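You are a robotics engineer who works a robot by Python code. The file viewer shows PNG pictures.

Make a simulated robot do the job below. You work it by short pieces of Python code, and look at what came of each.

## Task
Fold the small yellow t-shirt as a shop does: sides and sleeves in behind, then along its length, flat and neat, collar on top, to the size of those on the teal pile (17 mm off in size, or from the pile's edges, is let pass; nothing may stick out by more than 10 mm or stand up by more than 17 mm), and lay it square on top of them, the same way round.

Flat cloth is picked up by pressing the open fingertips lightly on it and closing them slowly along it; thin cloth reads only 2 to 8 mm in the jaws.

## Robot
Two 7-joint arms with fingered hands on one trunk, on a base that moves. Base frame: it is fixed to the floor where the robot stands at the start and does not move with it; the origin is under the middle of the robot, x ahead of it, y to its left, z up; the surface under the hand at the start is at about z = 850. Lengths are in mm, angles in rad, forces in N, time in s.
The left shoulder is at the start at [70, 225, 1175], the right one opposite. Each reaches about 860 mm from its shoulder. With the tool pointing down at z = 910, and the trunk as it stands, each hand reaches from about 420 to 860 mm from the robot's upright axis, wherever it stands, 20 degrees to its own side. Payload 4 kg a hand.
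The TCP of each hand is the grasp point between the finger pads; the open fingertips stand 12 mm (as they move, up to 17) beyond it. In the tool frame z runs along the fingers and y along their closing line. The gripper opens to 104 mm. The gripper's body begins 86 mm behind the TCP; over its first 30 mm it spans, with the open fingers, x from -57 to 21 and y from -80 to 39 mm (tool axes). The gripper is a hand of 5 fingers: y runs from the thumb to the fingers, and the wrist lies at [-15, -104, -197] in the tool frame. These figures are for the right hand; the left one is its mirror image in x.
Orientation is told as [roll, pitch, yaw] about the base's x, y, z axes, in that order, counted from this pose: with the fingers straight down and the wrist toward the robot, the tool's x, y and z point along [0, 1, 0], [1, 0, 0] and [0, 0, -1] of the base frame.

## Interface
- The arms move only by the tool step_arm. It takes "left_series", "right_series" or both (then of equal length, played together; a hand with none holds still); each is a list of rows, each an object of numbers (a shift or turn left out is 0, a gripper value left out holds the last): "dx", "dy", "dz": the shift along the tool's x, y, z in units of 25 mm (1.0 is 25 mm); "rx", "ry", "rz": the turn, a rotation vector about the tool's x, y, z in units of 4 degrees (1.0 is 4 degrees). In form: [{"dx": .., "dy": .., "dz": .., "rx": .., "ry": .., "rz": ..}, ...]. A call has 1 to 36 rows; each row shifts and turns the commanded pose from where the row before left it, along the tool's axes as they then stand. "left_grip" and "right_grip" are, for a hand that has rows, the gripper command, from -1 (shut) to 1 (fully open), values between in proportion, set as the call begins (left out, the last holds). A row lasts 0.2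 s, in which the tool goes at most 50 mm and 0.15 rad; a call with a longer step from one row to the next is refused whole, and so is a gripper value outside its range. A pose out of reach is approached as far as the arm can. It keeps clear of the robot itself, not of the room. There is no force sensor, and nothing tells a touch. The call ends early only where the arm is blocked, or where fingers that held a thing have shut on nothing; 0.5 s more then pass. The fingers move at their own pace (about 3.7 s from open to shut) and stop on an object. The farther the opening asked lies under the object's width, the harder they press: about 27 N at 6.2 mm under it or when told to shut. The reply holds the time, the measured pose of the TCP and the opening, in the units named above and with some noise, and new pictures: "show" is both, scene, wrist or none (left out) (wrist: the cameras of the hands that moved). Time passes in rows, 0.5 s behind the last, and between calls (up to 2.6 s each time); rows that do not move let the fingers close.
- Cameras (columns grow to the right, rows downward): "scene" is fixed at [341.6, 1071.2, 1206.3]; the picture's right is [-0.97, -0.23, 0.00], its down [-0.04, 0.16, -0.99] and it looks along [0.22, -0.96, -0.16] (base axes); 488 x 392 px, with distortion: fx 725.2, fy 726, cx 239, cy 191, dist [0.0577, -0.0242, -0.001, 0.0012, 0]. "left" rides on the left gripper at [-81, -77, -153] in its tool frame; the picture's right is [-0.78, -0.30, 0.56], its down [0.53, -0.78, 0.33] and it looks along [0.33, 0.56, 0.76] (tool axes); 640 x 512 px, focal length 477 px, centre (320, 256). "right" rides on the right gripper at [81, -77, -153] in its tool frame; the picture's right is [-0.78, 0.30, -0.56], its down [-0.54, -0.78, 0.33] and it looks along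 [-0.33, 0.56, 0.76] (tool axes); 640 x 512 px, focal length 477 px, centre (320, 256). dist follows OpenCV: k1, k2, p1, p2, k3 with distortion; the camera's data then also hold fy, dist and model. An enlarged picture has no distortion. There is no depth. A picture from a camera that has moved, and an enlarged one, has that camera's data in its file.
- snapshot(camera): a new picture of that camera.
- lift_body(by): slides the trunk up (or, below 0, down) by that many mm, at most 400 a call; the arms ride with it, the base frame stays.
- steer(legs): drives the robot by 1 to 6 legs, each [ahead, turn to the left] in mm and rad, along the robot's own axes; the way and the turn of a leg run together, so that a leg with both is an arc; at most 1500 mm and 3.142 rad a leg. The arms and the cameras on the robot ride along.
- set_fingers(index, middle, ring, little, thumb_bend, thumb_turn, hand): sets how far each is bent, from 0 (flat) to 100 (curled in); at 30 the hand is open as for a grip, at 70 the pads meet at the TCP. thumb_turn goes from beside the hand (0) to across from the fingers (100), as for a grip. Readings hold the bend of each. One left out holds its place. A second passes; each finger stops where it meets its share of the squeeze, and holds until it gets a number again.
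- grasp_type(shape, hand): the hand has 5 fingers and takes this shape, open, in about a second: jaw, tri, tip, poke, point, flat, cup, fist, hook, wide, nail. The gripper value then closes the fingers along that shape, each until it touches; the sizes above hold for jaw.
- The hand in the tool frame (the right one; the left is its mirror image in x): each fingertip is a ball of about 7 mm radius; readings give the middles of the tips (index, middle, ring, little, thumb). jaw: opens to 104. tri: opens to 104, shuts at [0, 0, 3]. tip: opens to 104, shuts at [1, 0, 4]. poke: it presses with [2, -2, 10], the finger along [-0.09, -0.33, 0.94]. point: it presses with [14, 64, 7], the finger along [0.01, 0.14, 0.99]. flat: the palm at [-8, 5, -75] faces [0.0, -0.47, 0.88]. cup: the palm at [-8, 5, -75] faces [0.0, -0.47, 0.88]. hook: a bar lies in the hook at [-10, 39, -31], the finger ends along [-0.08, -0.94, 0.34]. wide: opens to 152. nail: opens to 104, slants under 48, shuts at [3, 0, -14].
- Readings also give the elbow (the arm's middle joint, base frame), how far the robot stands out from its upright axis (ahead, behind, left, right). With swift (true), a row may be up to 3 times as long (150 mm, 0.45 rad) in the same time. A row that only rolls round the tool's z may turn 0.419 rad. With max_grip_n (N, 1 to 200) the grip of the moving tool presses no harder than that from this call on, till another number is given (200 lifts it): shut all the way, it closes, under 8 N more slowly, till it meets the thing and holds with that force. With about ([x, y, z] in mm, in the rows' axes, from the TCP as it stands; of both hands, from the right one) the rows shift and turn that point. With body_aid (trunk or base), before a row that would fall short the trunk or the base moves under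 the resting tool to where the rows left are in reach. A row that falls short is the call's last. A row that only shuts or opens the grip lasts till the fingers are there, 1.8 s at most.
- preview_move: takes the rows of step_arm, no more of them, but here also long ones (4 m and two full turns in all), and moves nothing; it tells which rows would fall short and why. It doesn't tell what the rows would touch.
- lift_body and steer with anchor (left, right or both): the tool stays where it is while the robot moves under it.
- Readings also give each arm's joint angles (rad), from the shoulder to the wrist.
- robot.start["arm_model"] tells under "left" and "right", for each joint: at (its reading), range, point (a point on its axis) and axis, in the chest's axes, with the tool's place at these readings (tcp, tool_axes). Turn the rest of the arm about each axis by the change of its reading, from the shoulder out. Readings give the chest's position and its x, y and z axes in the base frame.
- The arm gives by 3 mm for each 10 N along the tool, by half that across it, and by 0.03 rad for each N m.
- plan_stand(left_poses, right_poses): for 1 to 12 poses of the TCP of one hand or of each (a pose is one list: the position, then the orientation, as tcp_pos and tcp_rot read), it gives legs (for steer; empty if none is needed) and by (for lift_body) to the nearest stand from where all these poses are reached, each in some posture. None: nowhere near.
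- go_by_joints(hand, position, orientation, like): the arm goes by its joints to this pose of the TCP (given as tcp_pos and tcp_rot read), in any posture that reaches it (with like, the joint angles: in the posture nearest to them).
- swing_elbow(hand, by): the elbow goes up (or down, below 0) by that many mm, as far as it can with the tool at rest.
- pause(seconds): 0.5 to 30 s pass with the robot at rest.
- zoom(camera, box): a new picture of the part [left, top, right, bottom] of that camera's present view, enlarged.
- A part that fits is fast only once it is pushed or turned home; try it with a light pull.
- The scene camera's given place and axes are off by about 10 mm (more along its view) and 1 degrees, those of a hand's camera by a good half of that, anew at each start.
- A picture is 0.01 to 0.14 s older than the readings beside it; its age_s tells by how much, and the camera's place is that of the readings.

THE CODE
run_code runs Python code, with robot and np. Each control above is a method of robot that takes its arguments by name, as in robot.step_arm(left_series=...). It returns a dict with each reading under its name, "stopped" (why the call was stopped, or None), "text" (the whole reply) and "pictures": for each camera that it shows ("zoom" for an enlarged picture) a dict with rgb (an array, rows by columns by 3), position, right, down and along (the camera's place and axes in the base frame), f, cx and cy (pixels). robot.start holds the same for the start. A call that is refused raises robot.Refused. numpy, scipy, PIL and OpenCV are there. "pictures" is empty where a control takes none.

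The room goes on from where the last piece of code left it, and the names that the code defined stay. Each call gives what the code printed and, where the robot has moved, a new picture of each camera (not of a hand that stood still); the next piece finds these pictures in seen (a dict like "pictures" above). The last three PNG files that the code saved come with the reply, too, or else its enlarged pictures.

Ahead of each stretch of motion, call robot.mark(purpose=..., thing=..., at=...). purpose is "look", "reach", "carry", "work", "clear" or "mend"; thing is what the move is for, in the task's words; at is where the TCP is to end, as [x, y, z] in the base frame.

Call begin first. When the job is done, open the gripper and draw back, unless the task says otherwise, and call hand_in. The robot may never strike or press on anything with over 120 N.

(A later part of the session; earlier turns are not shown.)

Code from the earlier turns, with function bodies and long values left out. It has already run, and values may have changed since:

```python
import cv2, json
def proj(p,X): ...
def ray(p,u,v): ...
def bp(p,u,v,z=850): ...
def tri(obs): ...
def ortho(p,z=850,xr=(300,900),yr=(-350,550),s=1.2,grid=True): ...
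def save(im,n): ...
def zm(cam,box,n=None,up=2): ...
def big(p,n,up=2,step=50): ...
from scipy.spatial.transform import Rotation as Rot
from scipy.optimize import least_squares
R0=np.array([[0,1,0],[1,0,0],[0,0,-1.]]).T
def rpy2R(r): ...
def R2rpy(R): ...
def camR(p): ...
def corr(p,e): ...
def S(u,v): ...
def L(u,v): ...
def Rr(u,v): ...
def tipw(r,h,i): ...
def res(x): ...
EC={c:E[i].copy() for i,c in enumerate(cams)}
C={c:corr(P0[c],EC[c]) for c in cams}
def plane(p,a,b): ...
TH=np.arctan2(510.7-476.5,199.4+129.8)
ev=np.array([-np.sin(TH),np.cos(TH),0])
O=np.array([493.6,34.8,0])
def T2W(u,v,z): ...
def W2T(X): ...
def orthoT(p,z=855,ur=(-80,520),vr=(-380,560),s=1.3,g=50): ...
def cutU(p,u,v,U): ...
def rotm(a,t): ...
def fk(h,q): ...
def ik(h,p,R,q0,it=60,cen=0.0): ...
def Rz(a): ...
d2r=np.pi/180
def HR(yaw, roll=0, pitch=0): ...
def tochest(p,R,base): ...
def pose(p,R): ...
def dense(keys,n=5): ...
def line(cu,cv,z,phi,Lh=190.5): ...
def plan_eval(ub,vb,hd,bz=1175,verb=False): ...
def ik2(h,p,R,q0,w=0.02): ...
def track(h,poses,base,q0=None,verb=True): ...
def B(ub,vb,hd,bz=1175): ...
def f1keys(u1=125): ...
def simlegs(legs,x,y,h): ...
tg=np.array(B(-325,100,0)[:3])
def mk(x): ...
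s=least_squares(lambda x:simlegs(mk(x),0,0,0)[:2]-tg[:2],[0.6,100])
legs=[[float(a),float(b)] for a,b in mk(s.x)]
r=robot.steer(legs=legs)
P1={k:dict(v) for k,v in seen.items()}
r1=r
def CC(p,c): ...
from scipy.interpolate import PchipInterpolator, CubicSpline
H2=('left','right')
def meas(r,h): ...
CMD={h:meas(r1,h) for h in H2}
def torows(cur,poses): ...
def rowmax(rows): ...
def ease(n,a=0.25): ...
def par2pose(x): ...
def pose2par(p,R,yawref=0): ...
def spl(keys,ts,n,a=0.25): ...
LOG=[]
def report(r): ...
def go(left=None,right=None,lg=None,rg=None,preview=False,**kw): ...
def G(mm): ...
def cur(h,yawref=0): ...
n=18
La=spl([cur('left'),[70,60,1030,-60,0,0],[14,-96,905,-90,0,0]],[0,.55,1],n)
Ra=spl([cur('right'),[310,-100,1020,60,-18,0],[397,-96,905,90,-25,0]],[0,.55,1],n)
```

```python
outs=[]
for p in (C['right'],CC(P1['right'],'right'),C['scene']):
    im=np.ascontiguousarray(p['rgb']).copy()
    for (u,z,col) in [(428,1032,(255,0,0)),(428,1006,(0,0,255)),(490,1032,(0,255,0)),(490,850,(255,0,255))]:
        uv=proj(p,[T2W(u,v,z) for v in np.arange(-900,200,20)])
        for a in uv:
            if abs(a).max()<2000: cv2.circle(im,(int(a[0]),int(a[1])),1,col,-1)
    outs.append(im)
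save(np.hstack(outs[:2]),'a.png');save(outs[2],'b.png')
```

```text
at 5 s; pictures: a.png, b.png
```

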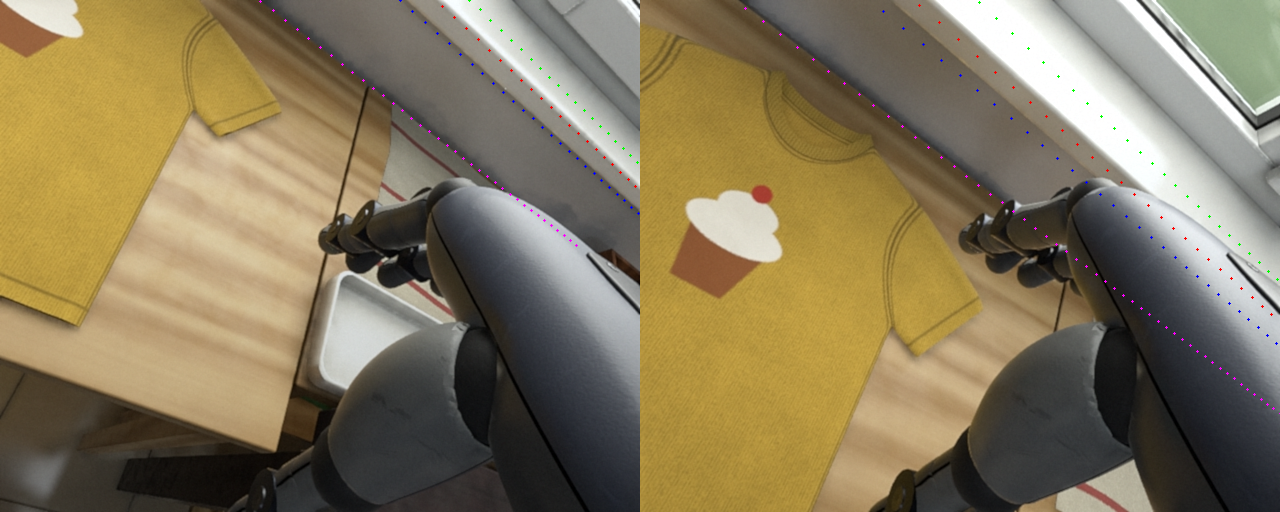

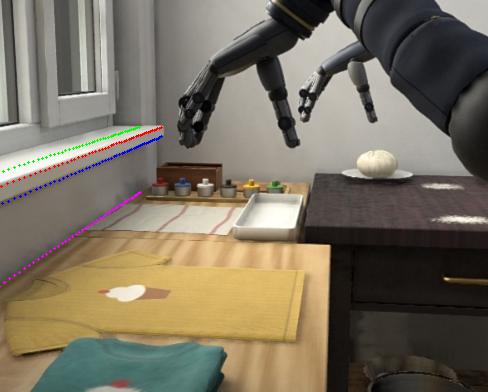

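```python
n=22
La=spl([cur('left'),[70,50,1010,-62,0,0],[14,-96,880,-90,0,0]],[0,.58,1],n)
Ra=spl([cur('right'),[315,-100,1005,60,-15,0],[399,-96,880,90,-20,0]],[0,.58,1],n)
go(La,Ra,preview=True)
robot.mark(purpose='reach',thing='right fold line of the yellow t-shirt, at hem and shoulder',at=[float(x) for x in T2W(14,-96,866)])
r=go(La,Ra,G(44),G(44));print(r['text'])
```

```text
left 22 [40.798  0.124]
right 22 [22.199  0.123]
every row is in reach
left fingertips at the last pose, as now bent (base frame): [[517.0, -118.0, 876.0], [534.0, -117.0, 875.0], [551.0, -116.0, 879.0], [566.0, -112.0, 898.0], [511.0, -1.0, 877.0]]
right fingertips at the last pose, as now bent (base frame): [[889.0, 38.0, 875.0], [906.0, 41.0, 880.0], [920.0, 42.0, 890.0], [928.0, 41.0, 913.0], [907.0, -78.0, 878.0]]
t 10.2 stopped None
left meas [ 14.2 -96.5 878.6 -90.2   0.    0.1] meas-cmd [ 0.2 -0.5 -1.4 -0.2  0.   0.1] open 44.2 q [1.1, 0.03, -1.45, 1.77, 1.05, -1.12, 0.11]
right meas [398.4 -95.6 880.   90.1 -19.8  -0.2] meas-cmd [-0.6  0.4  0.   0.1  0.2 -0.2] open 44.2 q [1.21, 0.42, -1.0, 0.72, 1.66, -1.19, -1.61]
t: 10.2
left_tcp_pos: [517.7, -59.7, 878.6]
left_tcp_rot: [0.0, 0.002, -1.47]
left_opening: 44.2
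left_shape: jaw
left_bend: [53.0, 53.0, 53.0, 53.0, 53.0, 100.0]
left_fingertips: [[-6.8, 29.6, 3.8], [11.1, 28.8, 2.4], [26.7, 29.7, -0.6], [42.0, 32.1, -12.2], [0.3, -30.4, 3.1]]
left_joint angles: [1.098, 0.031, -1.447, 1.773, 1.054, -1.117, 0.112]
left_elbow: [504.0, 352.0, 1027.0]
right_tcp_pos: [899.7, -19.1, 880.0]
right_tcp_rot: [-0.346, -0.003, 1.676]
right_opening: 44.2
right_shape: jaw
right_bend: [53.0, 53.0, 53.0, 53.0, 53.0, 100.0]
right_fingertips: [[6.4, 29.2, 4.3], [-11.5, 28.8, 3.0], [-27.7, 30.1, 0.4], [-41.9, 32.0, -11.5], [-0.3, -30.2, 2.7]]
right_joint angles: [1.211, 0.417, -0.997, 0.716, 1.665, -1.187, -1.613]
right_elbow: [557.0, -204.0, 1077.0]
left joints allow a turn about the tool's z of: [1.396, -1.571]
right joints allow a turn about the tool's z of: [2.269, -0.349]
trunk travel left (down, up): [-670.0, 270.0]
robot x, y, heading: [161.6, 101.7, 0.101]
stands out: [770.0, 270.0, 310.0, 420.0]
chest position: [161.9, 101.2, 1175.2]
chest axes: [[0.995, 0.0996, -0.0003], [-0.0996, 0.995, 0.0001], [0.0003, 0.0, 1.0]]
at 10 s; pictures: scene, right, left
```

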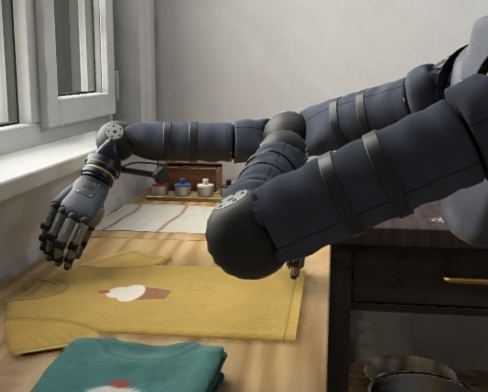

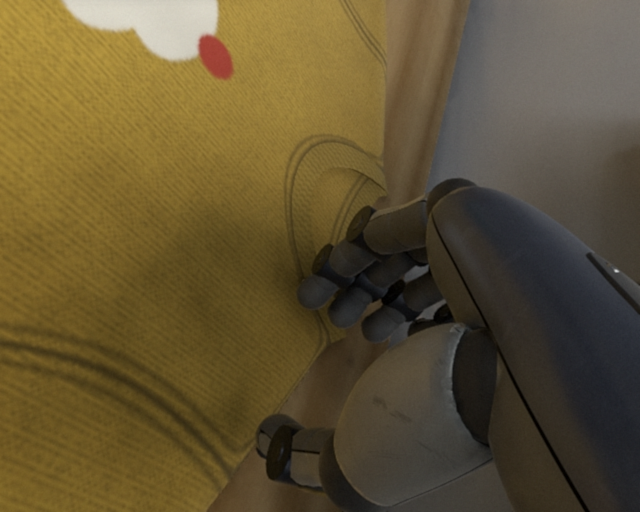

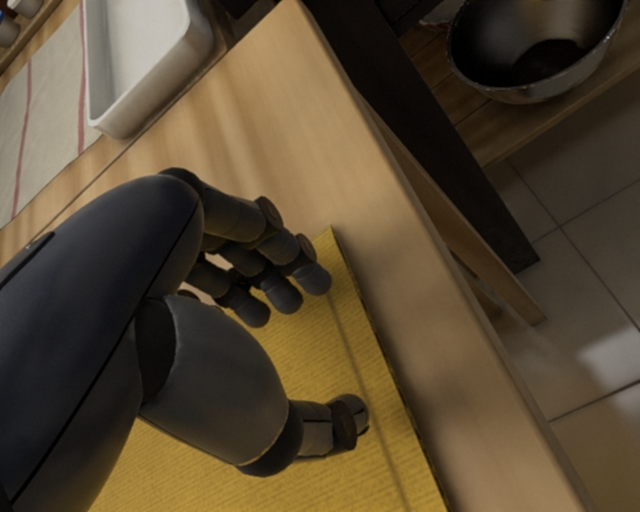

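```python
def ovl(p,c,r,z=855,ur=(0,100),vr=(0,100),s=4,g=20,hands=H2):
    im=orthoT(CC(p,c),z=z,ur=ur,vr=vr,s=s,g=g)
    for h in hands:
        for i in (0,1,2,4):
            t=W2T(tipw(r,h,i));cv2.circle(im,(int((vr[1]-t[1])*s),int((ur[1]-t[0])*s)),int(7*s),(255,0,0),1)
    return im
P2={k:dict(v) for k,v in seen.items()};r2=r
save(np.hstack([ovl(P2['left'],'left',r,ur=(-50,110),vr=(-190,-20)),ovl(P2['right'],'right',r,ur=(300,460),vr=(-160,10))]),'a.png')
for h in H2:
    print(h,[W2T(tipw(r,h,i)).round(1) for i in range(5)]); print(proj(CC(P2[h],h),[tipw(r,h,i) for i in range(5)]).round())
```

```text
left [array([   7.3, -126.1,  874.7]), array([  25.2, -125.3,  876.1]), array([  40.8, -126.3,  879.1]), array([  56.1, -128.7,  890.7]), array([ 14.6, -66.1, 875.6])]
[[318. 279.]
 [286. 300.]
 [256. 314.]
 [214. 320.]
 [350. 416.]]
right [array([393.7, -66.4, 873.9]), array([410.1, -66.8, 881.2]), array([424.5, -65.5, 889.1]), array([433.8, -63.6, 905.1]), array([ 399.6, -125.8,  877.5])]
[[312. 290.]
 [346. 311.]
 [378. 325.]
 [421. 331.]
 [278. 436.]]
at 10 s; pictures: a.png
```

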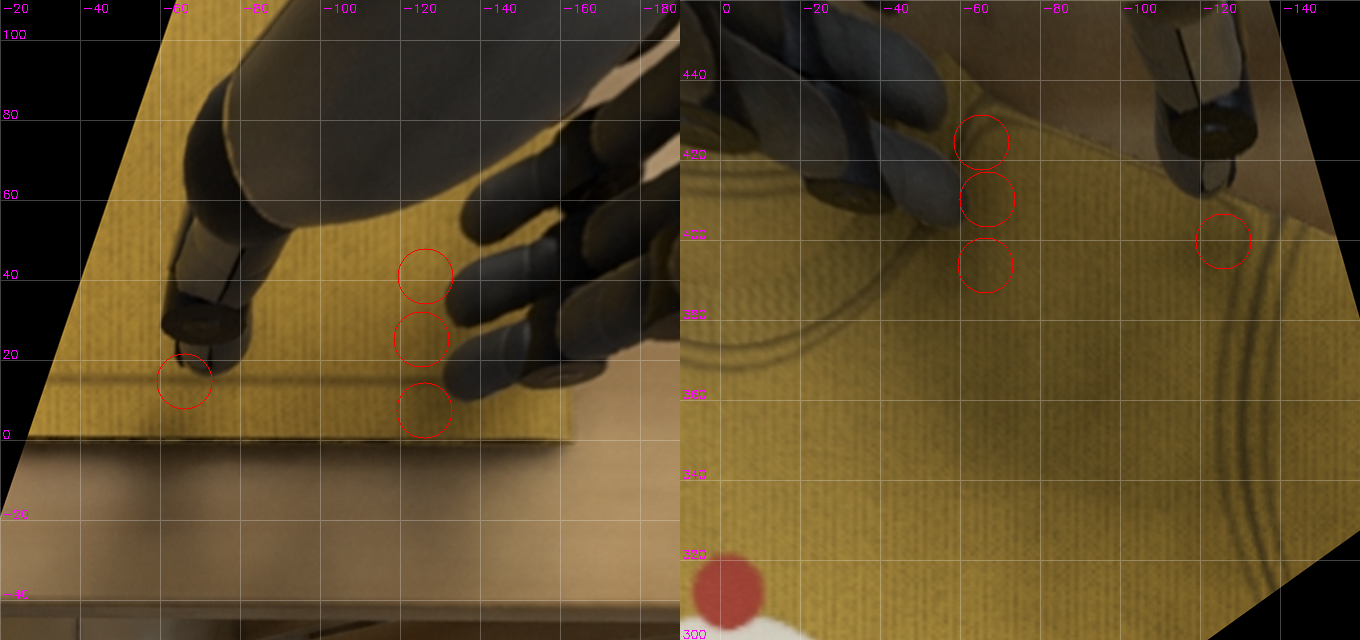

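```python
n=5
La=spl([cur('left'),[14,-95,864,-90,0,-0.5]],[0,1],n)
Ra=spl([cur('right'),[399,-95.5,863.5,90,-20,-3.2]],[0,1],n)
r=go(La,Ra)
for h in H2: print(h,r[h+'_bend'],r[h+'_fingertips'],[W2T(tipw(r,h,i)).round(1) for i in (0,1,4)])
```

```text
t 11.7 stopped None
left meas [ 13.8 -95.1 863.5 -90.2   0.1  -0.4] meas-cmd [-0.2 -0.1 -0.5 -0.2  0.1  0.1] open 44.2 q [1.07, 0.04, -1.46, 1.77, 1.03, -1.09, 0.1]
right meas [398.7 -95.2 864.4  90.  -19.8  -3.2] meas-cmd [-0.3  0.3  0.9 -0.   0.2 -0. ] open 44.5 q [1.18, 0.4, -0.96, 0.65, 1.7, -1.18, -1.69]
left [53.0, 53.0, 53.0, 53.0, 53.0, 100.0] [[-6.8, 29.6, 3.8], [11.1, 28.8, 2.4], [26.7, 29.7, -0.6], [42.0, 32.1, -12.2], [0.3, -30.4, 3.1]] [array([   7. , -124.7,  859.9]), array([  24.9, -124. ,  861.3]), array([ 14.2, -64.8, 860.2])]
right [53.0, 53.0, 53.0, 53.0, 53.0, 100.0] [[6.4, 29.2, 4.3], [-11.5, 28.8, 3.0], [-27.7, 30.1, 0.4], [-41.9, 32.0, -11.5], [-1.5, -29.8, 3.0]] [array([394.1, -65.7, 859.8]), array([410.5, -66.5, 867.1]), array([ 401.1, -124.8,  860.4])]
at 12 s; pictures: scene, right, left
```

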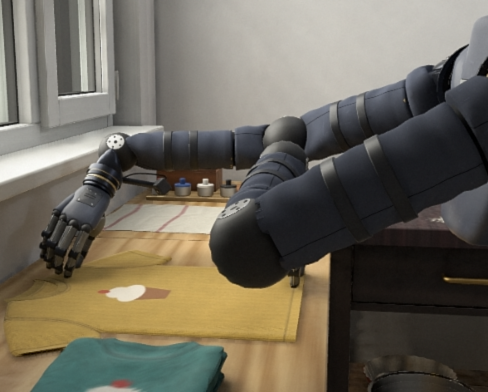

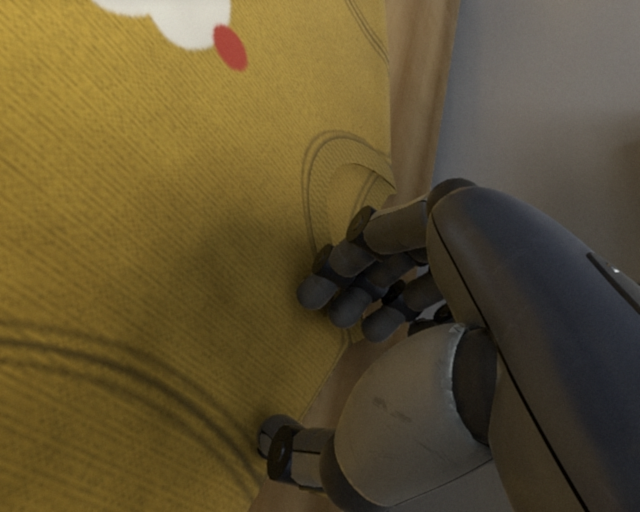

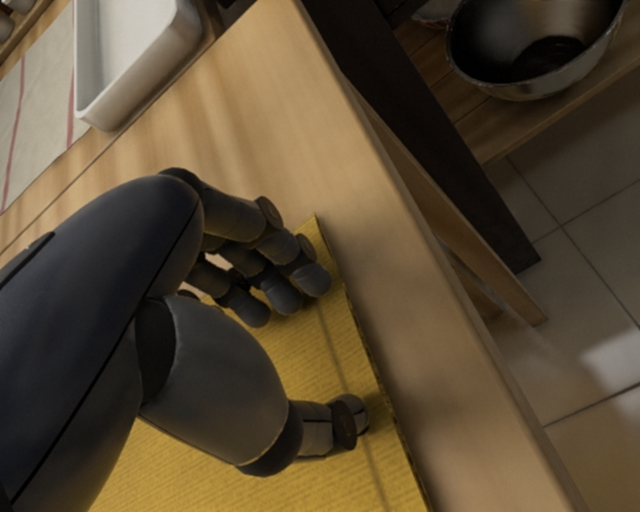

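```python
a=zm('left',[230,230,480,460]);b=zm('right',[200,240,450,470])
save(np.hstack([a['rgb'],b['rgb']]),'a.png')
a=zm('scene',[20,235,100,299]);b=zm('scene',[255,245,335,309])
save(np.hstack([a['rgb'],b['rgb']]),'b.png')
```

```text
at 12 s; pictures: a.png, b.png
```

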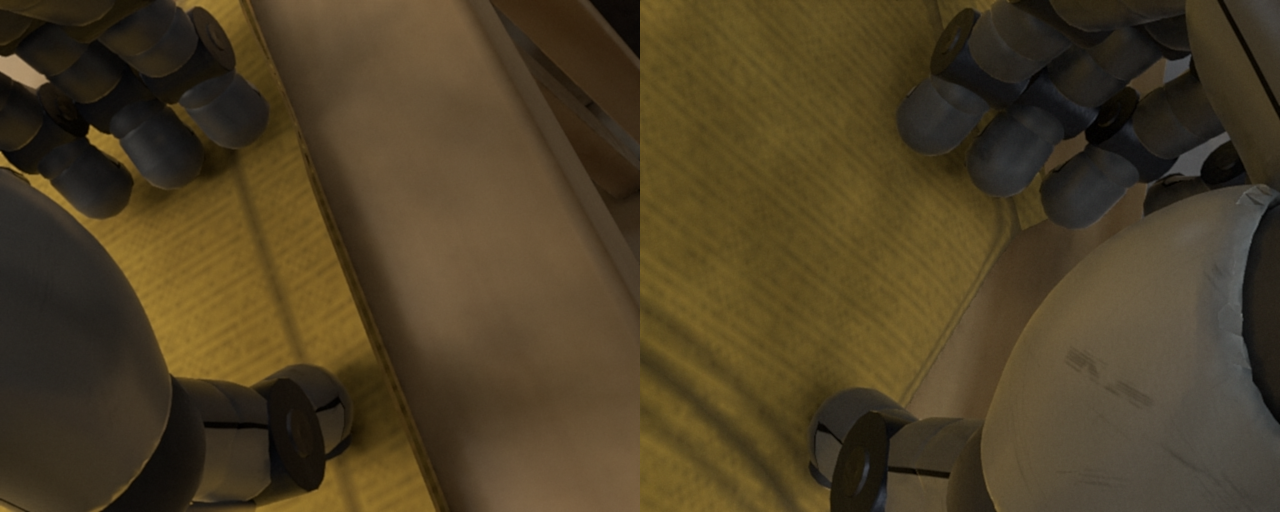

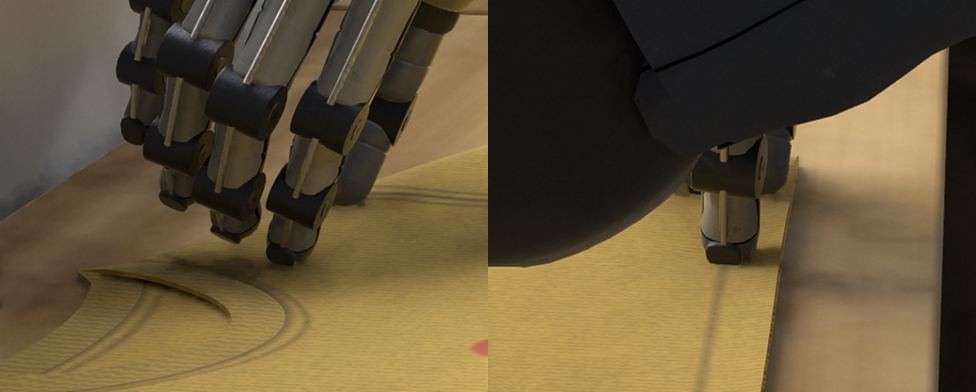

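```python
l=cur('left');rr=cur('right')
l[2]=862;rr[2]=862
r=go([l]*10,[rr]*10,-1,-1)
for h in H2: print(h,r[h+'_bend'],r[h+'_fingertips'],[W2T(tipw(r,h,i)).round(1) for i in (0,1,4)])
a=zm('left',[230,230,480,460]);b=zm('right',[200,240,450,470])
save(np.hstack([a['rgb'],b['rgb']]),'a.png')
a=zm('scene',[20,235,100,299]);b=zm('scene',[255,245,335,309])
save(np.hstack([a['rgb'],b['rgb']]),'b.png')
```

```text
t 14.1 stopped None
left meas [ 13.1 -96.1 864.6 -90.2   0.2  -0.6] meas-cmd [-0.9 -1.1  2.6 -0.2  0.2 -0.1] open 0.0 q [1.07, 0.04, -1.46, 1.77, 1.03, -1.08, 0.1]
right meas [398.2 -94.4 865.   90.  -19.9  -3.5] meas-cmd [-0.8  1.1  3.  -0.   0.1 -0.3] open 0.0 q [1.18, 0.4, -0.96, 0.65, 1.7, -1.18, -1.69]
left [68.0, 71.0, 72.0, 72.0, 70.0, 100.0] [[-5.4, 2.7, 3.7], [10.9, 3.9, 5.6], [28.1, 0.2, 0.3], [42.7, 0.6, -12.1], [0.6, -13.4, 4.7]] [array([  7.7, -98.8, 860.9]), array([  24. , -100.1,  859.1]), array([ 13.8, -82.7, 859.8])]
right [69.0, 71.0, 72.0, 72.0, 70.0, 100.0] [[6.3, 4.6, 5.1], [-10.7, 2.8, 5.3], [-26.6, -0.8, 1.1], [-42.2, 1.8, -11.7], [0.0, -11.1, 3.7]] [array([394. , -89.3, 858.4]), array([410. , -91.5, 863.8]), array([ 399.4, -105.2,  860.9])]
at 15 s; pictures: scene, right, left, a.png, b.png
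```

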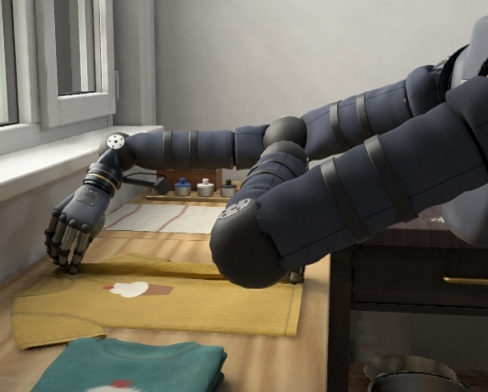

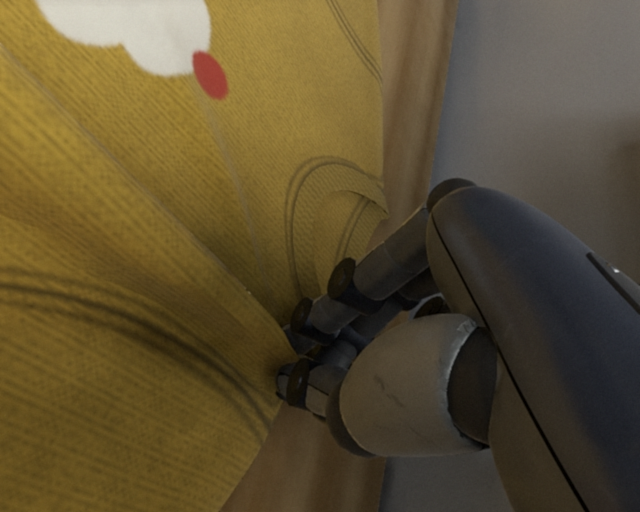

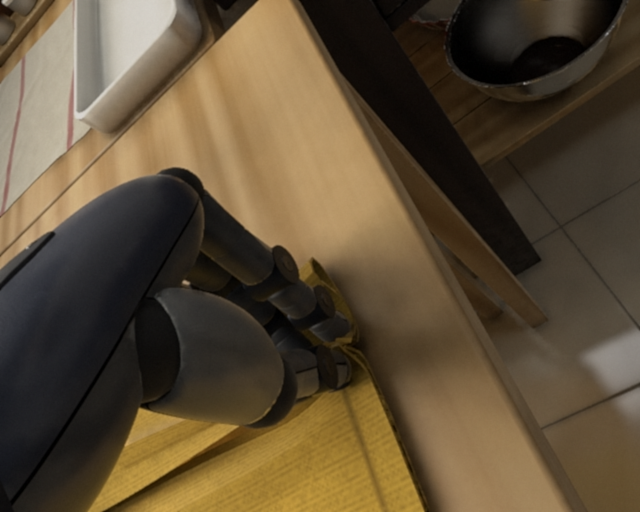

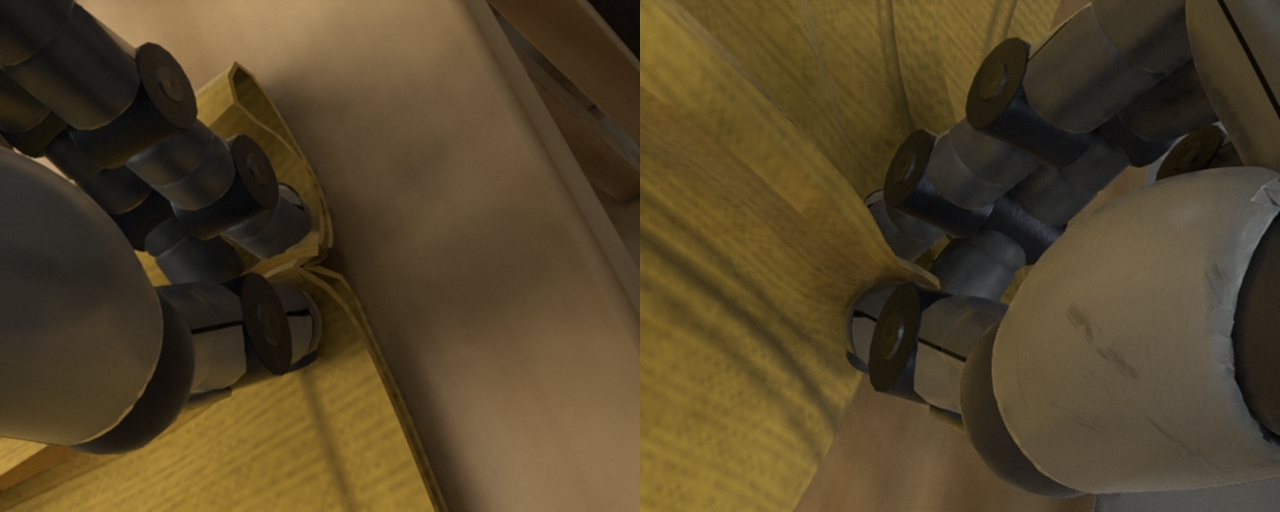

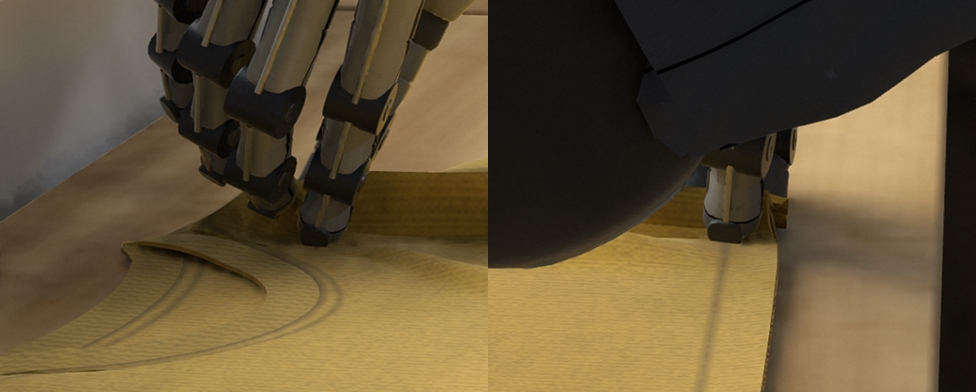

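```python
def pair(x):
    cu,cv,z,phi,Lh,pl,pr,rr=x
    d=np.array([np.cos(phi*d2r),np.sin(phi*d2r)])*Lh
    return np.array([cu-d[0],cv-d[1],z,-90+phi,0,pl]),np.array([cu+d[0],cv+d[1],z,90+phi,rr,pr])
def pairs(xs):
    a=[pair(x) for x in xs];return [i[0] for i in a],[i[1] for i in a]
k0=[206.5,-95.25,862,0,192.5,-0.5,-3.2,-20]
k1=[197,-88,930,0,193.5,-0.5,-3.2,-20]
k2=[182,-55,1060,-6,194,0,-3,-20]
La,Ra=pairs(spl([k0,k1,k2],[0,.36,1],13))
go(La,Ra,preview=True)
robot.mark(purpose='work',thing='fold the right side and sleeve of the yellow t-shirt in behind',at=[float(x) for x in T2W(125,205,872)])
r=go(La,Ra)
for h in H2: print(h,r[h+'_bend'],r[h+'_fingertips'])
```

```text
left 13 [23.762  0.023]
right 13 [21.351  0.023]
every row is in reach
left fingertips at the last pose, as now bent (base frame): [[480.0, -6.0, 1054.0], [499.0, -4.0, 1055.0], [514.0, -1.0, 1059.0], [529.0, -2.0, 1071.0], [487.0, 10.0, 1055.0]]
right fingertips at the last pose, as now bent (base frame): [[869.0, 4.0, 1053.0], [885.0, 1.0, 1061.0], [900.0, -3.0, 1068.0], [909.0, -1.0, 1085.0], [875.0, -9.0, 1056.0]]
t 17.6 stopped None
left meas [ -11.5  -34.6 1059.3  -96.1    0.1    0.2] meas-cmd [-0.6  0.1 -0.7 -0.1  0.1  0.2] open 0.0 q [1.36, 0.1, -1.12, 2.0, 1.44, -1.41, 0.16]
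right meas [ 374.9  -75.7 1059.4   84.3  -19.9   -3.1] meas-cmd [-0.1 -0.5 -0.6  0.3  0.1 -0.1] open 0.0 q [1.41, 0.54, -0.97, 1.07, 1.64, -1.31, -1.15]
left [68.0, 71.0, 72.0, 72.0, 70.0, 100.0] [[-7.2, 4.2, 4.0], [12.7, 3.8, 4.8], [28.1, 0.2, 0.3], [42.7, 0.6, -12.1], [2.6, -10.1, 4.2]]
right [67.0, 71.0, 72.0, 72.0, 70.0, 100.0] [[7.5, 5.0, 4.7], [-9.9, 1.4, 3.3], [-26.6, -0.8, 1.1], [-42.2, 1.8, -11.7], [0.2, -7.5, 4.4]]
at 18 s; pictures: scene, right, left
```

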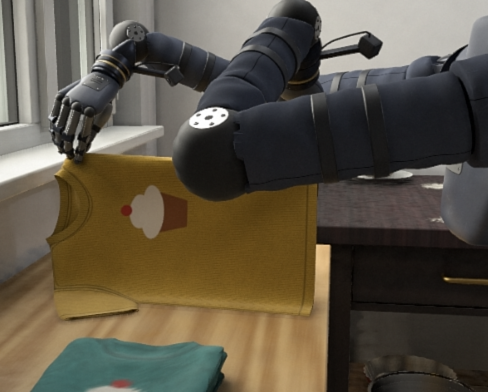

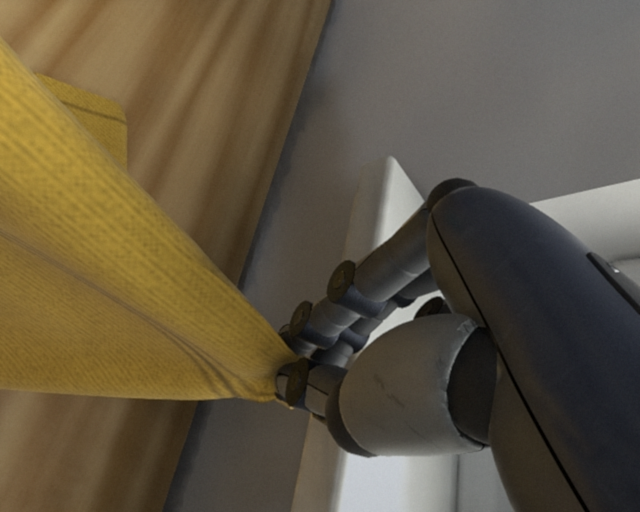

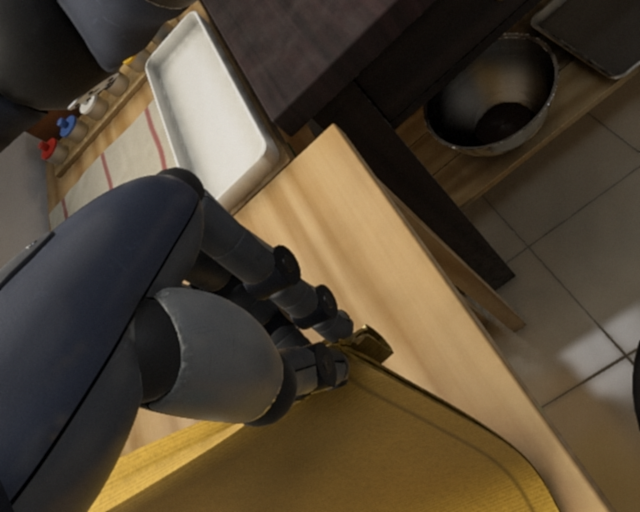

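```python
a=zm('left',[300,290,450,410]);b=zm('right',[180,300,360,444])
save(np.hstack([a['rgb'],b['rgb']]),'a.png')
a=zm('scene',[30,120,340,368],'b.png')
k3=[195,-30,1200,-28,194,12,-8,-20]
k4=[240,0,1255,-62,194,30,-15,-15]
k5=[280,12,1245,-90,194,38,-20,-10]
La,Ra=pairs(spl([k2,k3,k4,k5],[0,.33,.68,1],22))
go(La,Ra,preview=True)
```

```text
left 22 [33.071  0.124]
right 22 [27.838  0.109]
every row is in reach
left fingertips at the last pose, as now bent (base frame): [[750.0, 275.0, 1238.0], [752.0, 255.0, 1240.0], [753.0, 241.0, 1245.0], [747.0, 225.0, 1253.0], [761.0, 267.0, 1248.0]]
right fingertips at the last pose, as now bent (base frame): [[796.0, -111.0, 1241.0], [794.0, -127.0, 1244.0], [791.0, -144.0, 1248.0], [790.0, -157.0, 1263.0], [784.0, -119.0, 1238.0]]
at 18 s; pictures: scene, a.png, b.png
```

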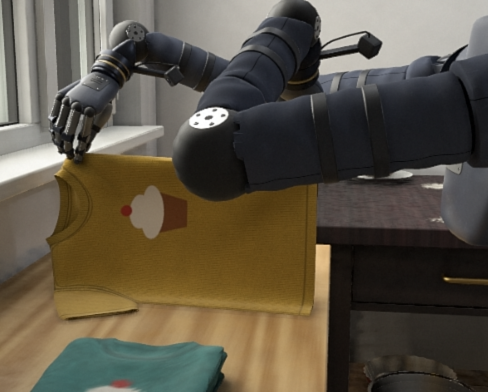

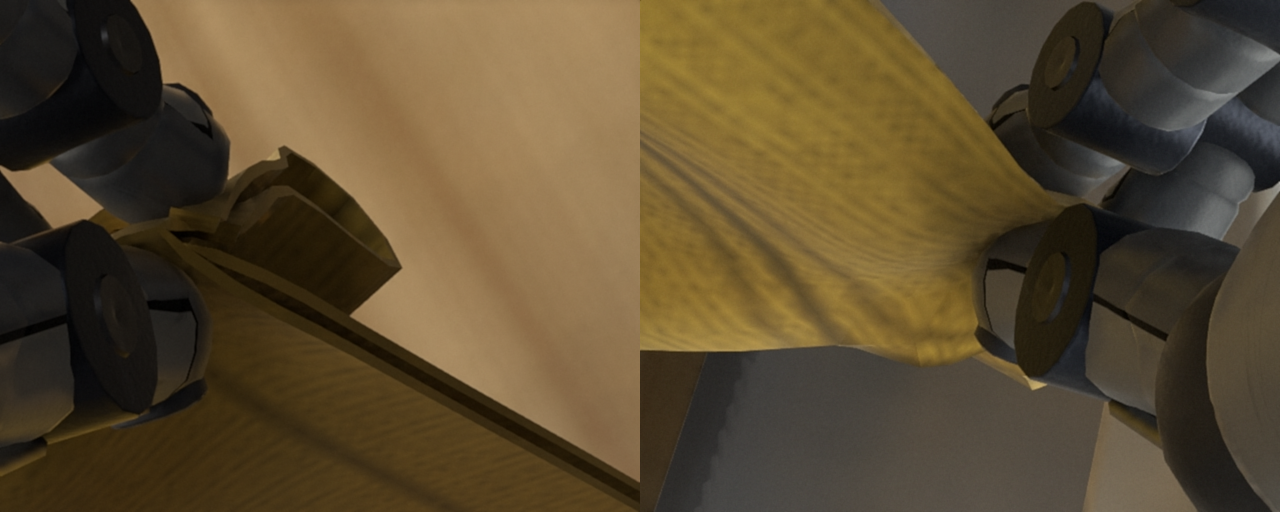

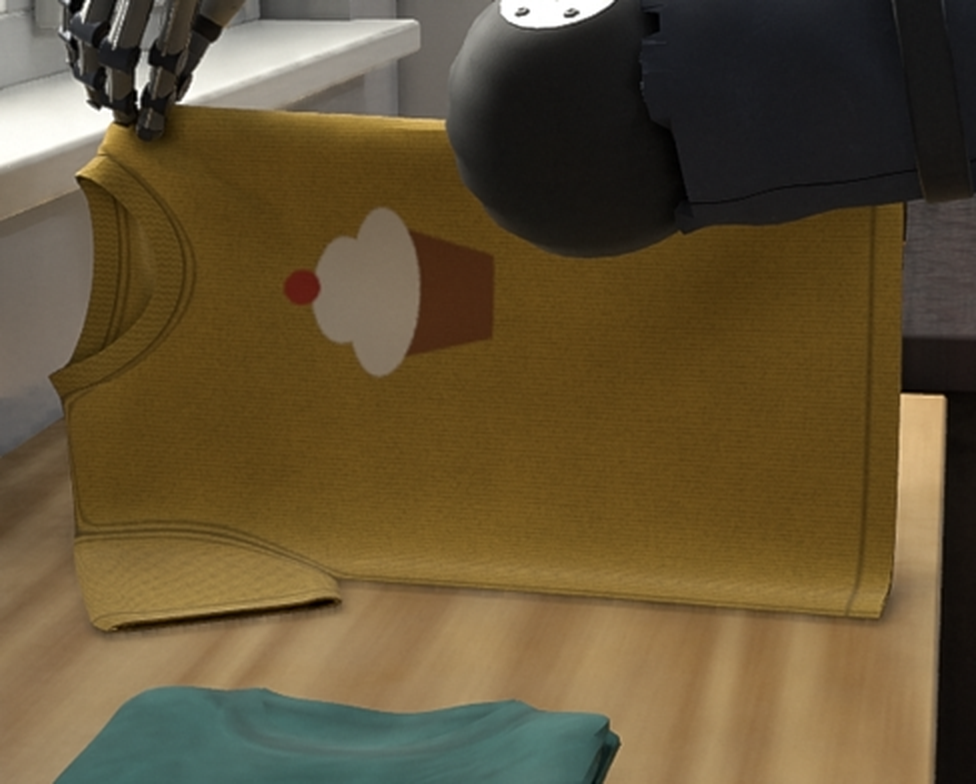

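```python
r=go(La,Ra)
for h in H2: print(h,r[h+'_bend'],r[h+'_fingertips'],W2T(r[h+'_elbow']).round())
```

```text
t 22.8 stopped None
left meas [ 280.4  205.6 1244.7  179.9   -0.1   38. ] meas-cmd [ 0.4 -0.4 -0.3 -0.1 -0.1 -0. ] open 0.0 q [2.17, 0.22, -1.71, 0.95, 2.04, -1.89, -2.38]
right meas [ 279.6 -182.3 1244.    -0.2  -10.1  -19.8] meas-cmd [-0.4 -0.3 -1.  -0.2 -0.1  0.2] open 0.0 q [1.74, 0.89, -1.08, 1.79, 0.95, -1.6, 0.7]
left [68.0, 71.0, 72.0, 72.0, 70.0, 100.0] [[-7.3, 5.0, 4.5], [12.7, 3.8, 4.8], [28.1, 0.2, 0.3], [42.7, 0.6, -12.1], [0.4, -8.8, 3.9]] [  20.  378. 1355.]
right [67.0, 71.0, 72.0, 72.0, 70.0, 100.0] [[7.5, 5.0, 4.7], [-9.9, 1.4, 3.3], [-26.6, -0.8, 1.1], [-42.2, 1.8, -11.7], [0.2, -7.5, 4.4]] [ -38. -370. 1221.]
at 23 s; pictures: scene, right, left
```

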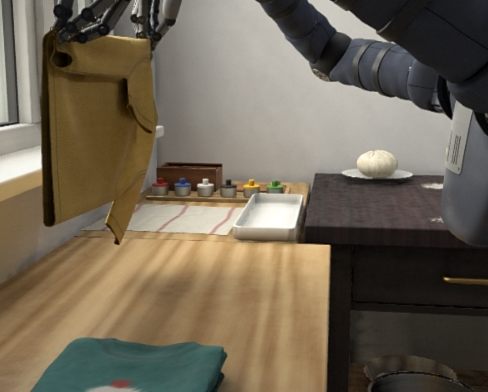

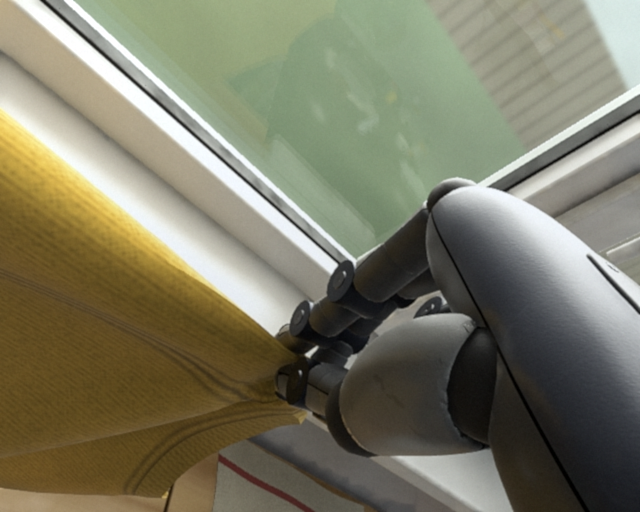

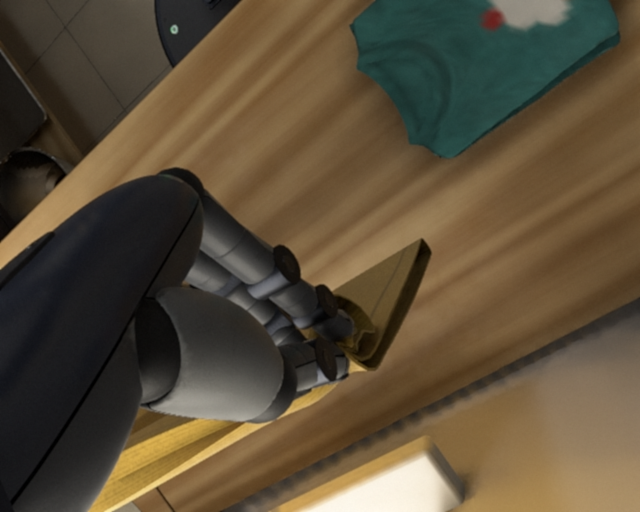

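```python
P3={k:dict(v) for k,v in seen.items()}
a=zm('scene',[0,0,260,260],'a.png');b=zm('scene',[20,10,170,130],'b.png');c=zm('left',[280,220,480,400],'c.png',1)
print(W2T(bp(C['scene'],118,244,z=892)))
```

```text
[ 330.25283797 -152.83516625  892.        ]
at 23 s; pictures: a.png, b.png, c.png
```

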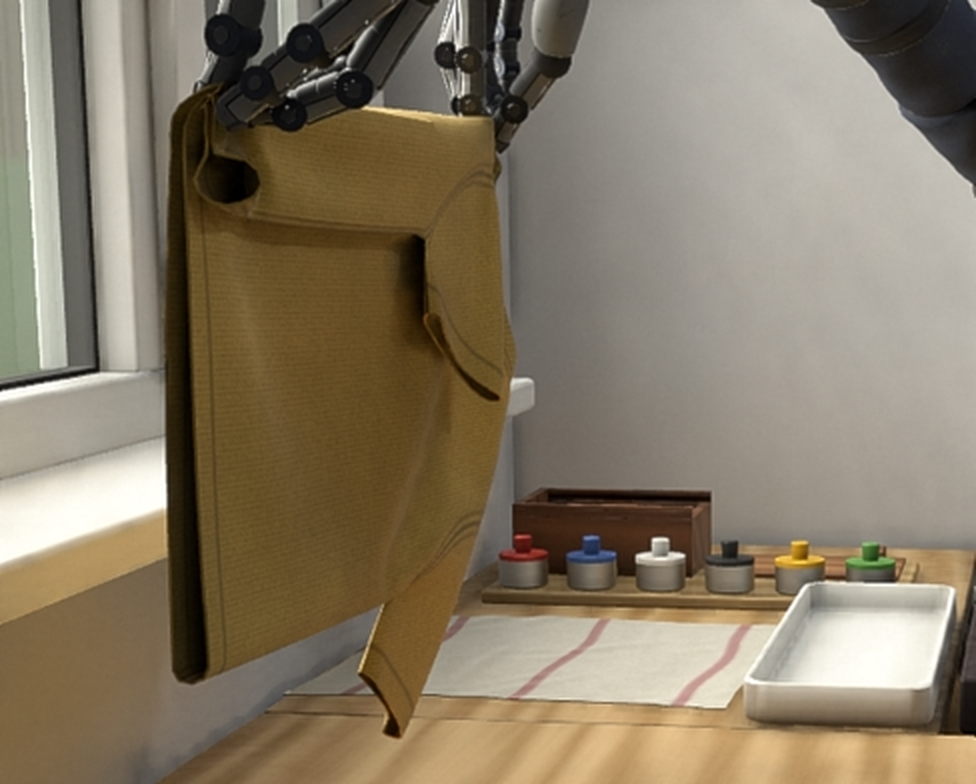

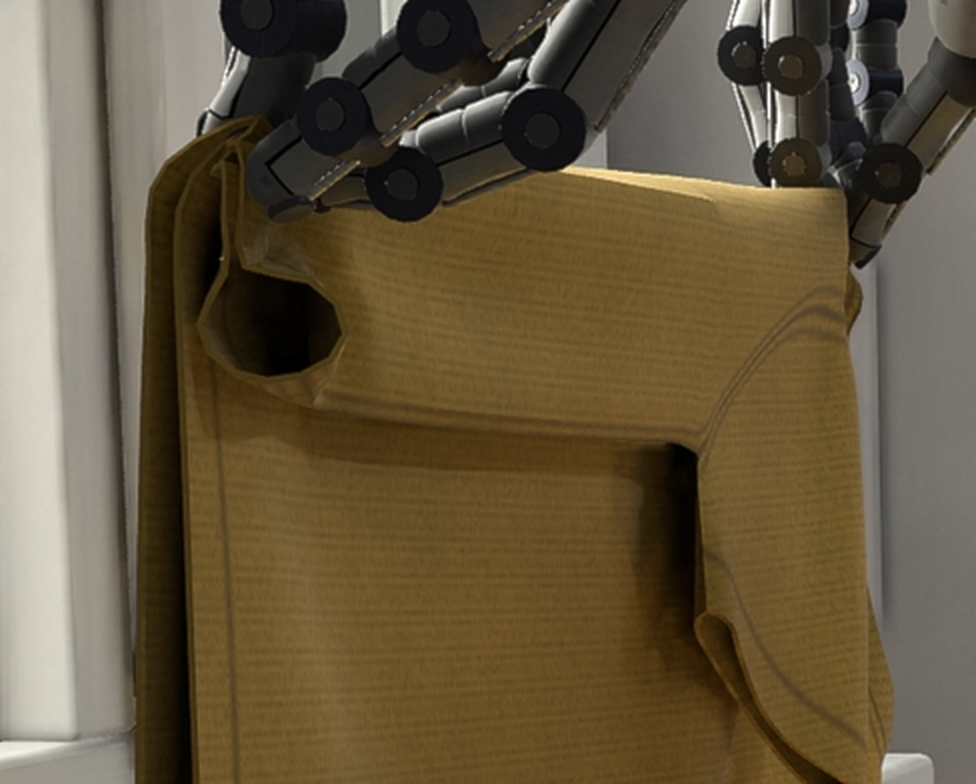

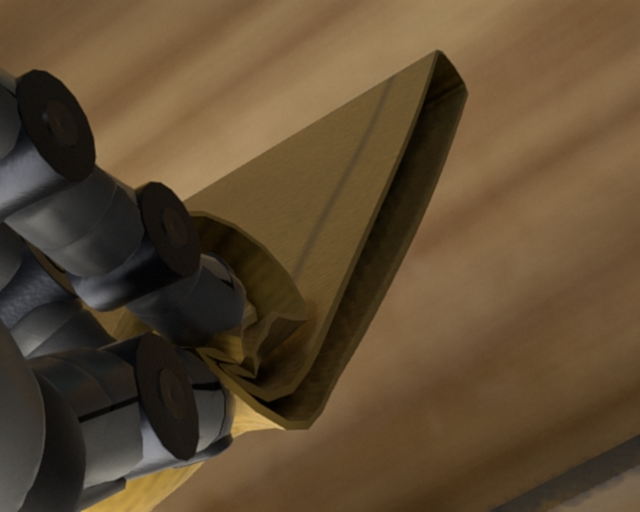

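```python
qL=np.array(r['left_joint angles']);qR=np.array(r['right_joint angles'])
def lay1():
    return [k5,[375,12,1222,-90,194,52,-30,-10],[365,12,1185,-90,194,50,-30,-10],[270,12,1095,-90,194,42,-25,-10],[160,12,975,-90,194,35,-20,-10],[60,12,872,-90,194,30,-20,-10]]
La,Ra=pairs(lay1())
for bz in (1175,1260,1320):
    base=(161.6,101.7,0.101,bz);print(bz)
    track('left',[par2pose(x) for x in La],base,qL);track('right',[par2pose(x) for x in Ra],base,qR)
    print(' f2')
    track('left',[par2pose(x) for x in [[235,205,864,0,0,0],[140,205,970,0,0,15],[220,205,872,0,0,25]]],base);track('right',[par2pose(x) for x in [[235,-180,864,0,0,0],[70,-180,1040,0,0,15],[220,-180,872,0,0,25]]],base)
```

```text
1175
left [ 280.  206. 1245.] err 0.0 0.000 margin 0.28 [ 2.35  0.15 -2.15  0.95  2.41 -1.72 -2.51] elbow [ -12.  359. 1399.]
left [ 375.  206. 1222.] err 0.0 0.000 margin 0.44 [ 2.17  0.12 -2.02  0.78  2.1  -1.54 -2.57] elbow [  24.  345. 1355.]
left [ 365.  206. 1185.] err 0.0 0.000 margin 0.51 [ 2.15  0.17 -2.02  0.92  2.08 -1.5  -2.49] elbow [  27.  364. 1347.]
left [ 270.  206. 1095.] err 0.0 0.000 margin 0.55 [ 2.14  0.37 -2.01  1.45  2.05 -1.4  -2.21] elbow [  16.  428. 1338.]
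left [160. 206. 975.] err 0.0 0.000 margin 0.54 [ 2.    0.5  -2.02  1.89  1.9  -1.25 -1.9 ] elbow [  23.  466. 1291.]
left [ 60. 206. 872.] err 0.0 0.000 margin 0.37 [ 1.74  0.53 -2.03  2.14  1.62 -1.18 -1.6 ] elbow [  38.  477. 1215.]
right [ 280. -182. 1245.] err 0.0 0.000 margin 0.51 [ 1.89  0.93 -1.28  1.8   1.03 -1.5   0.75] elbow [ -54. -378. 1247.]
right [ 375. -182. 1222.] err 0.0 0.000 margin 0.80 [ 1.77  0.84 -1.34  1.61  0.78 -1.21  0.8 ] elbow [ -26. -358. 1225.]
right [ 365. -182. 1185.] err 0.0 0.000 margin 0.80 [ 1.7   0.89 -1.36  1.71  0.72 -1.19  0.87] elbow [ -35. -370. 1209.]
right [ 270. -182. 1095.] err 0.0 0.000 margin 0.41 [ 1.59  1.1  -1.41  2.1   0.65 -1.29  1.06] elbow [ -89. -411. 1181.]
right [ 160. -182.  975.] err 0.1 0.000 margin 0.07 [ 1.33  1.3  -1.52  2.44  0.38 -1.32  1.3 ] elbow [-149. -437. 1150.]
right [  60. -182.  872.] err 18.8 0.015 margin 0.00 [-0.03  1.27 -0.71  2.51 -0.24 -1.23  1.34] elbow [-243. -435. 1063.]
 f2
left [235. 205. 864.] err 0.0 0.000 margin 0.58 [ 1.02  0.6  -1.25  1.87  0.55 -1.43  1.17] elbow [  -8.  497. 1033.]
left [140. 205. 970.] err 0.0 0.000 margin 0.43 [ 1.6   0.7  -1.56  2.08  1.22 -1.52  1.39] elbow [  14.  521. 1183.]
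left [220. 205. 872.] err 0.0 0.000 margin 0.65 [ 1.43  0.54 -1.62  1.57  1.26 -1.35  1.08] elbow [  38.  477. 1133.]
right [ 235. -180.  864.] err 0.0 0.000 margin 0.62 [ 1.01  1.06 -1.23  1.89  0.76 -1.08  0.94] elbow [ -99. -403. 1086.]
right [  70. -180. 1040.] err 0.0 0.000 margin 0.20 [ 1.74  1.33 -1.43  2.31  1.48 -1.55  0.98] elbow [-159. -441. 1194.]
right [ 220. -180.  872.] err 0.0 0.000 margin 0.74 [ 1.42  0.92 -1.6   1.6   1.34 -1.26  0.72] elbow [ -40. -374. 1143.]
1260
left [ 280.  206. 1245.] err 0.0 0.000 margin 0.45 [ 2.24  0.27 -2.07  1.2   2.25 -1.56 -2.37] elbow [   7.  395. 1452.]
left [ 375.  206. 1222.] err 0.0 0.000 margin 0.54 [ 2.08  0.21 -2.02  1.02  1.99 -1.38 -2.43] elbow [  36.  377. 1413.]
left [ 365.  206. 1185.] err 0.0 0.000 margin 0.56 [ 2.03  0.25 -2.01  1.1   1.95 -1.35 -2.38] elbow [  41.  388. 1398.]
left [ 270.  206. 1095.] err 0.0 0.000 margin 0.55 [ 1.98  0.4  -2.01  1.53  1.9  -1.29 -2.12] elbow [  36.  436. 1377.]
left [160. 206. 975.] err 0.0 0.000 margin 0.54 [ 1.78  0.49 -2.02  1.87  1.69 -1.19 -1.83] elbow [  42.  464. 1313.]
left [ 60. 206. 872.] err 0.0 0.000 margin 0.48 [ 1.48  0.52 -2.03  2.03  1.39 -1.16 -1.6 ] elbow [  41.  473. 1224.]
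right [ 280. -182. 1245.] err 0.0 0.000 margin 0.55 [ 1.6   0.99 -1.16  1.94  0.86 -1.46  0.82] elbow [ -58. -390. 1273.]
right [ 375. -182. 1222.] err 0.0 0.000 margin 0.80 [ 1.49  0.88 -1.22  1.72  0.58 -1.18  0.87] elbow [ -30. -367. 1250.]
right [ 365. -182. 1185.] err 0.0 0.000 margin 0.73 [ 1.42  0.91 -1.24  1.78  0.51 -1.15  0.94] elbow [ -40. -375. 1234.]
right [ 270. -182. 1095.] err 0.0 0.000 margin 0.40 [ 1.25  1.1  -1.3   2.11  0.41 -1.23  1.13] elbow [ -95. -410. 1213.]
right [ 160. -182.  975.] err 0.1 0.000 margin 0.17 [ 0.96  1.24 -1.45  2.34  0.07 -1.25  1.39] elbow [-149. -430. 1190.]
right [  60. -182.  872.] err 0.1 0.000 margin 0.16 [ 0.61  1.24 -1.63  2.35 -0.46 -1.3   1.68] elbow [-184. -431. 1157.]
 f2
left [235. 205. 864.] err 0.0 0.000 margin 0.74 [ 0.88  0.57 -1.29  1.74  0.4  -1.27  1.19] elbow [ -27.  487. 1081.]
left [140. 205. 970.] err 0.0 0.000 margin 0.46 [ 1.29  0.69 -1.49  2.05  0.96 -1.51  1.37] elbow [   5.  519. 1187.]
left [220. 205. 872.] err 0.0 0.000 margin 0.70 [ 1.18  0.5  -1.51  1.47  1.06 -1.31  1.03] elbow [  25.  465. 1148.]
right [ 235. -180.  864.] err 0.0 0.000 margin 0.75 [ 0.88  0.99 -1.29  1.76  0.6  -0.93  1.01] elbow [ -99. -390. 1138.]
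right [  70. -180. 1040.] err 0.1 0.000 margin 0.16 [ 1.13  1.34 -1.1   2.35  1.21 -1.45  0.99] elbow [-166. -442. 1229.]
right [ 220. -180.  872.] err 0.0 0.000 margin 0.75 [ 1.03  0.84 -1.27  1.5   1.1  -1.26  0.65] elbow [ -51. -358. 1145.]
1320
left [ 280.  206. 1245.] err 0.0 0.000 margin 0.51 [ 2.1   0.33 -1.98  1.31  2.1  -1.49 -2.28] elbow [  25.  415. 1475.]
left [ 375.  206. 1222.] err 0.0 0.000 margin 0.56 [ 1.99  0.25 -2.01  1.12  1.89 -1.29 -2.35] elbow [  46.  390. 1444.]
left [ 365.  206. 1185.] err 0.0 0.000 margin 0.56 [ 1.94  0.27 -2.    1.17  1.86 -1.27 -2.31] elbow [  51.  397. 1428.]
left [ 270.  206. 1095.] err 0.0 0.000 margin 0.55 [ 1.86  0.4  -2.01  1.54  1.78 -1.22 -2.08] elbow [  48.  437. 1400.]
left [160. 206. 975.] err 0.0 0.000 margin 0.54 [ 1.62  0.48 -2.03  1.81  1.55 -1.15 -1.82] elbow [  49.  460. 1327.]
left [ 60. 206. 872.] err 0.0 0.000 margin 0.54 [ 1.32  0.5  -2.03  1.91  1.26 -1.13 -1.63] elbow [  34.  467. 1236.]
right [ 280. -182. 1245.] err 0.0 0.000 margin 0.51 [ 1.45  1.03 -1.18  2.01  0.74 -1.38  0.9 ] elbow [ -68. -398. 1306.]
right [ 375. -182. 1222.] err 0.0 0.000 margin 0.77 [ 1.36  0.9  -1.23  1.75  0.46 -1.11  0.95] elbow [ -37. -371. 1281.]
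right [ 365. -182. 1185.] err 0.0 0.000 margin 0.72 [ 1.29  0.92 -1.25  1.79  0.38 -1.09  1.03] elbow [ -46. -376. 1267.]
right [ 270. -182. 1095.] err 0.0 0.000 margin 0.44 [ 1.1   1.08 -1.32  2.08  0.24 -1.16  1.21] elbow [ -99. -407. 1247.]
right [ 160. -182.  975.] err 0.0 0.000 margin 0.29 [ 0.81  1.17 -1.46  2.23 -0.11 -1.19  1.47] elbow [-148. -421. 1221.]
right [  60. -182.  872.] err 0.0 0.000 margin 0.35 [ 0.51  1.14 -1.63  2.17 -0.57 -1.25  1.77] elbow [-180. -416. 1184.]
 f2
left [235. 205. 864.] err 0.0 0.000 margin 0.87 [ 0.79  0.53 -1.31  1.6   0.3  -1.14  1.21] elbow [ -39.  475. 1117.]
left [140. 205. 970.] err 0.0 0.000 margin 0.52 [ 1.05  0.66 -1.39  1.99  0.77 -1.49  1.3 ] elbow [ -15.  513. 1188.]
left [220. 205. 872.] err 0.0 0.000 margin 0.74 [ 1.    0.44 -1.39  1.35  0.91 -1.27  0.95] elbow [   8.  448. 1158.]
right [ 235. -180.  864.] err 0.0 0.000 margin 0.89 [ 0.79  0.92 -1.3   1.63  0.49 -0.82  1.04] elbow [ -97. -375. 1172.]
right [  70. -180. 1040.] err 0.1 0.000 margin 0.18 [ 0.97  1.33 -1.16  2.33  1.03 -1.33  1.02] elbow [-170. -440. 1272.]
right [ 220. -180.  872.] err 0.0 0.000 margin 0.86 [ 0.94  0.78 -1.28  1.38  1.04 -1.15  0.62] elbow [ -51. -343. 1178.]
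at 23 s; pictures: none, as the robot has not moved
```

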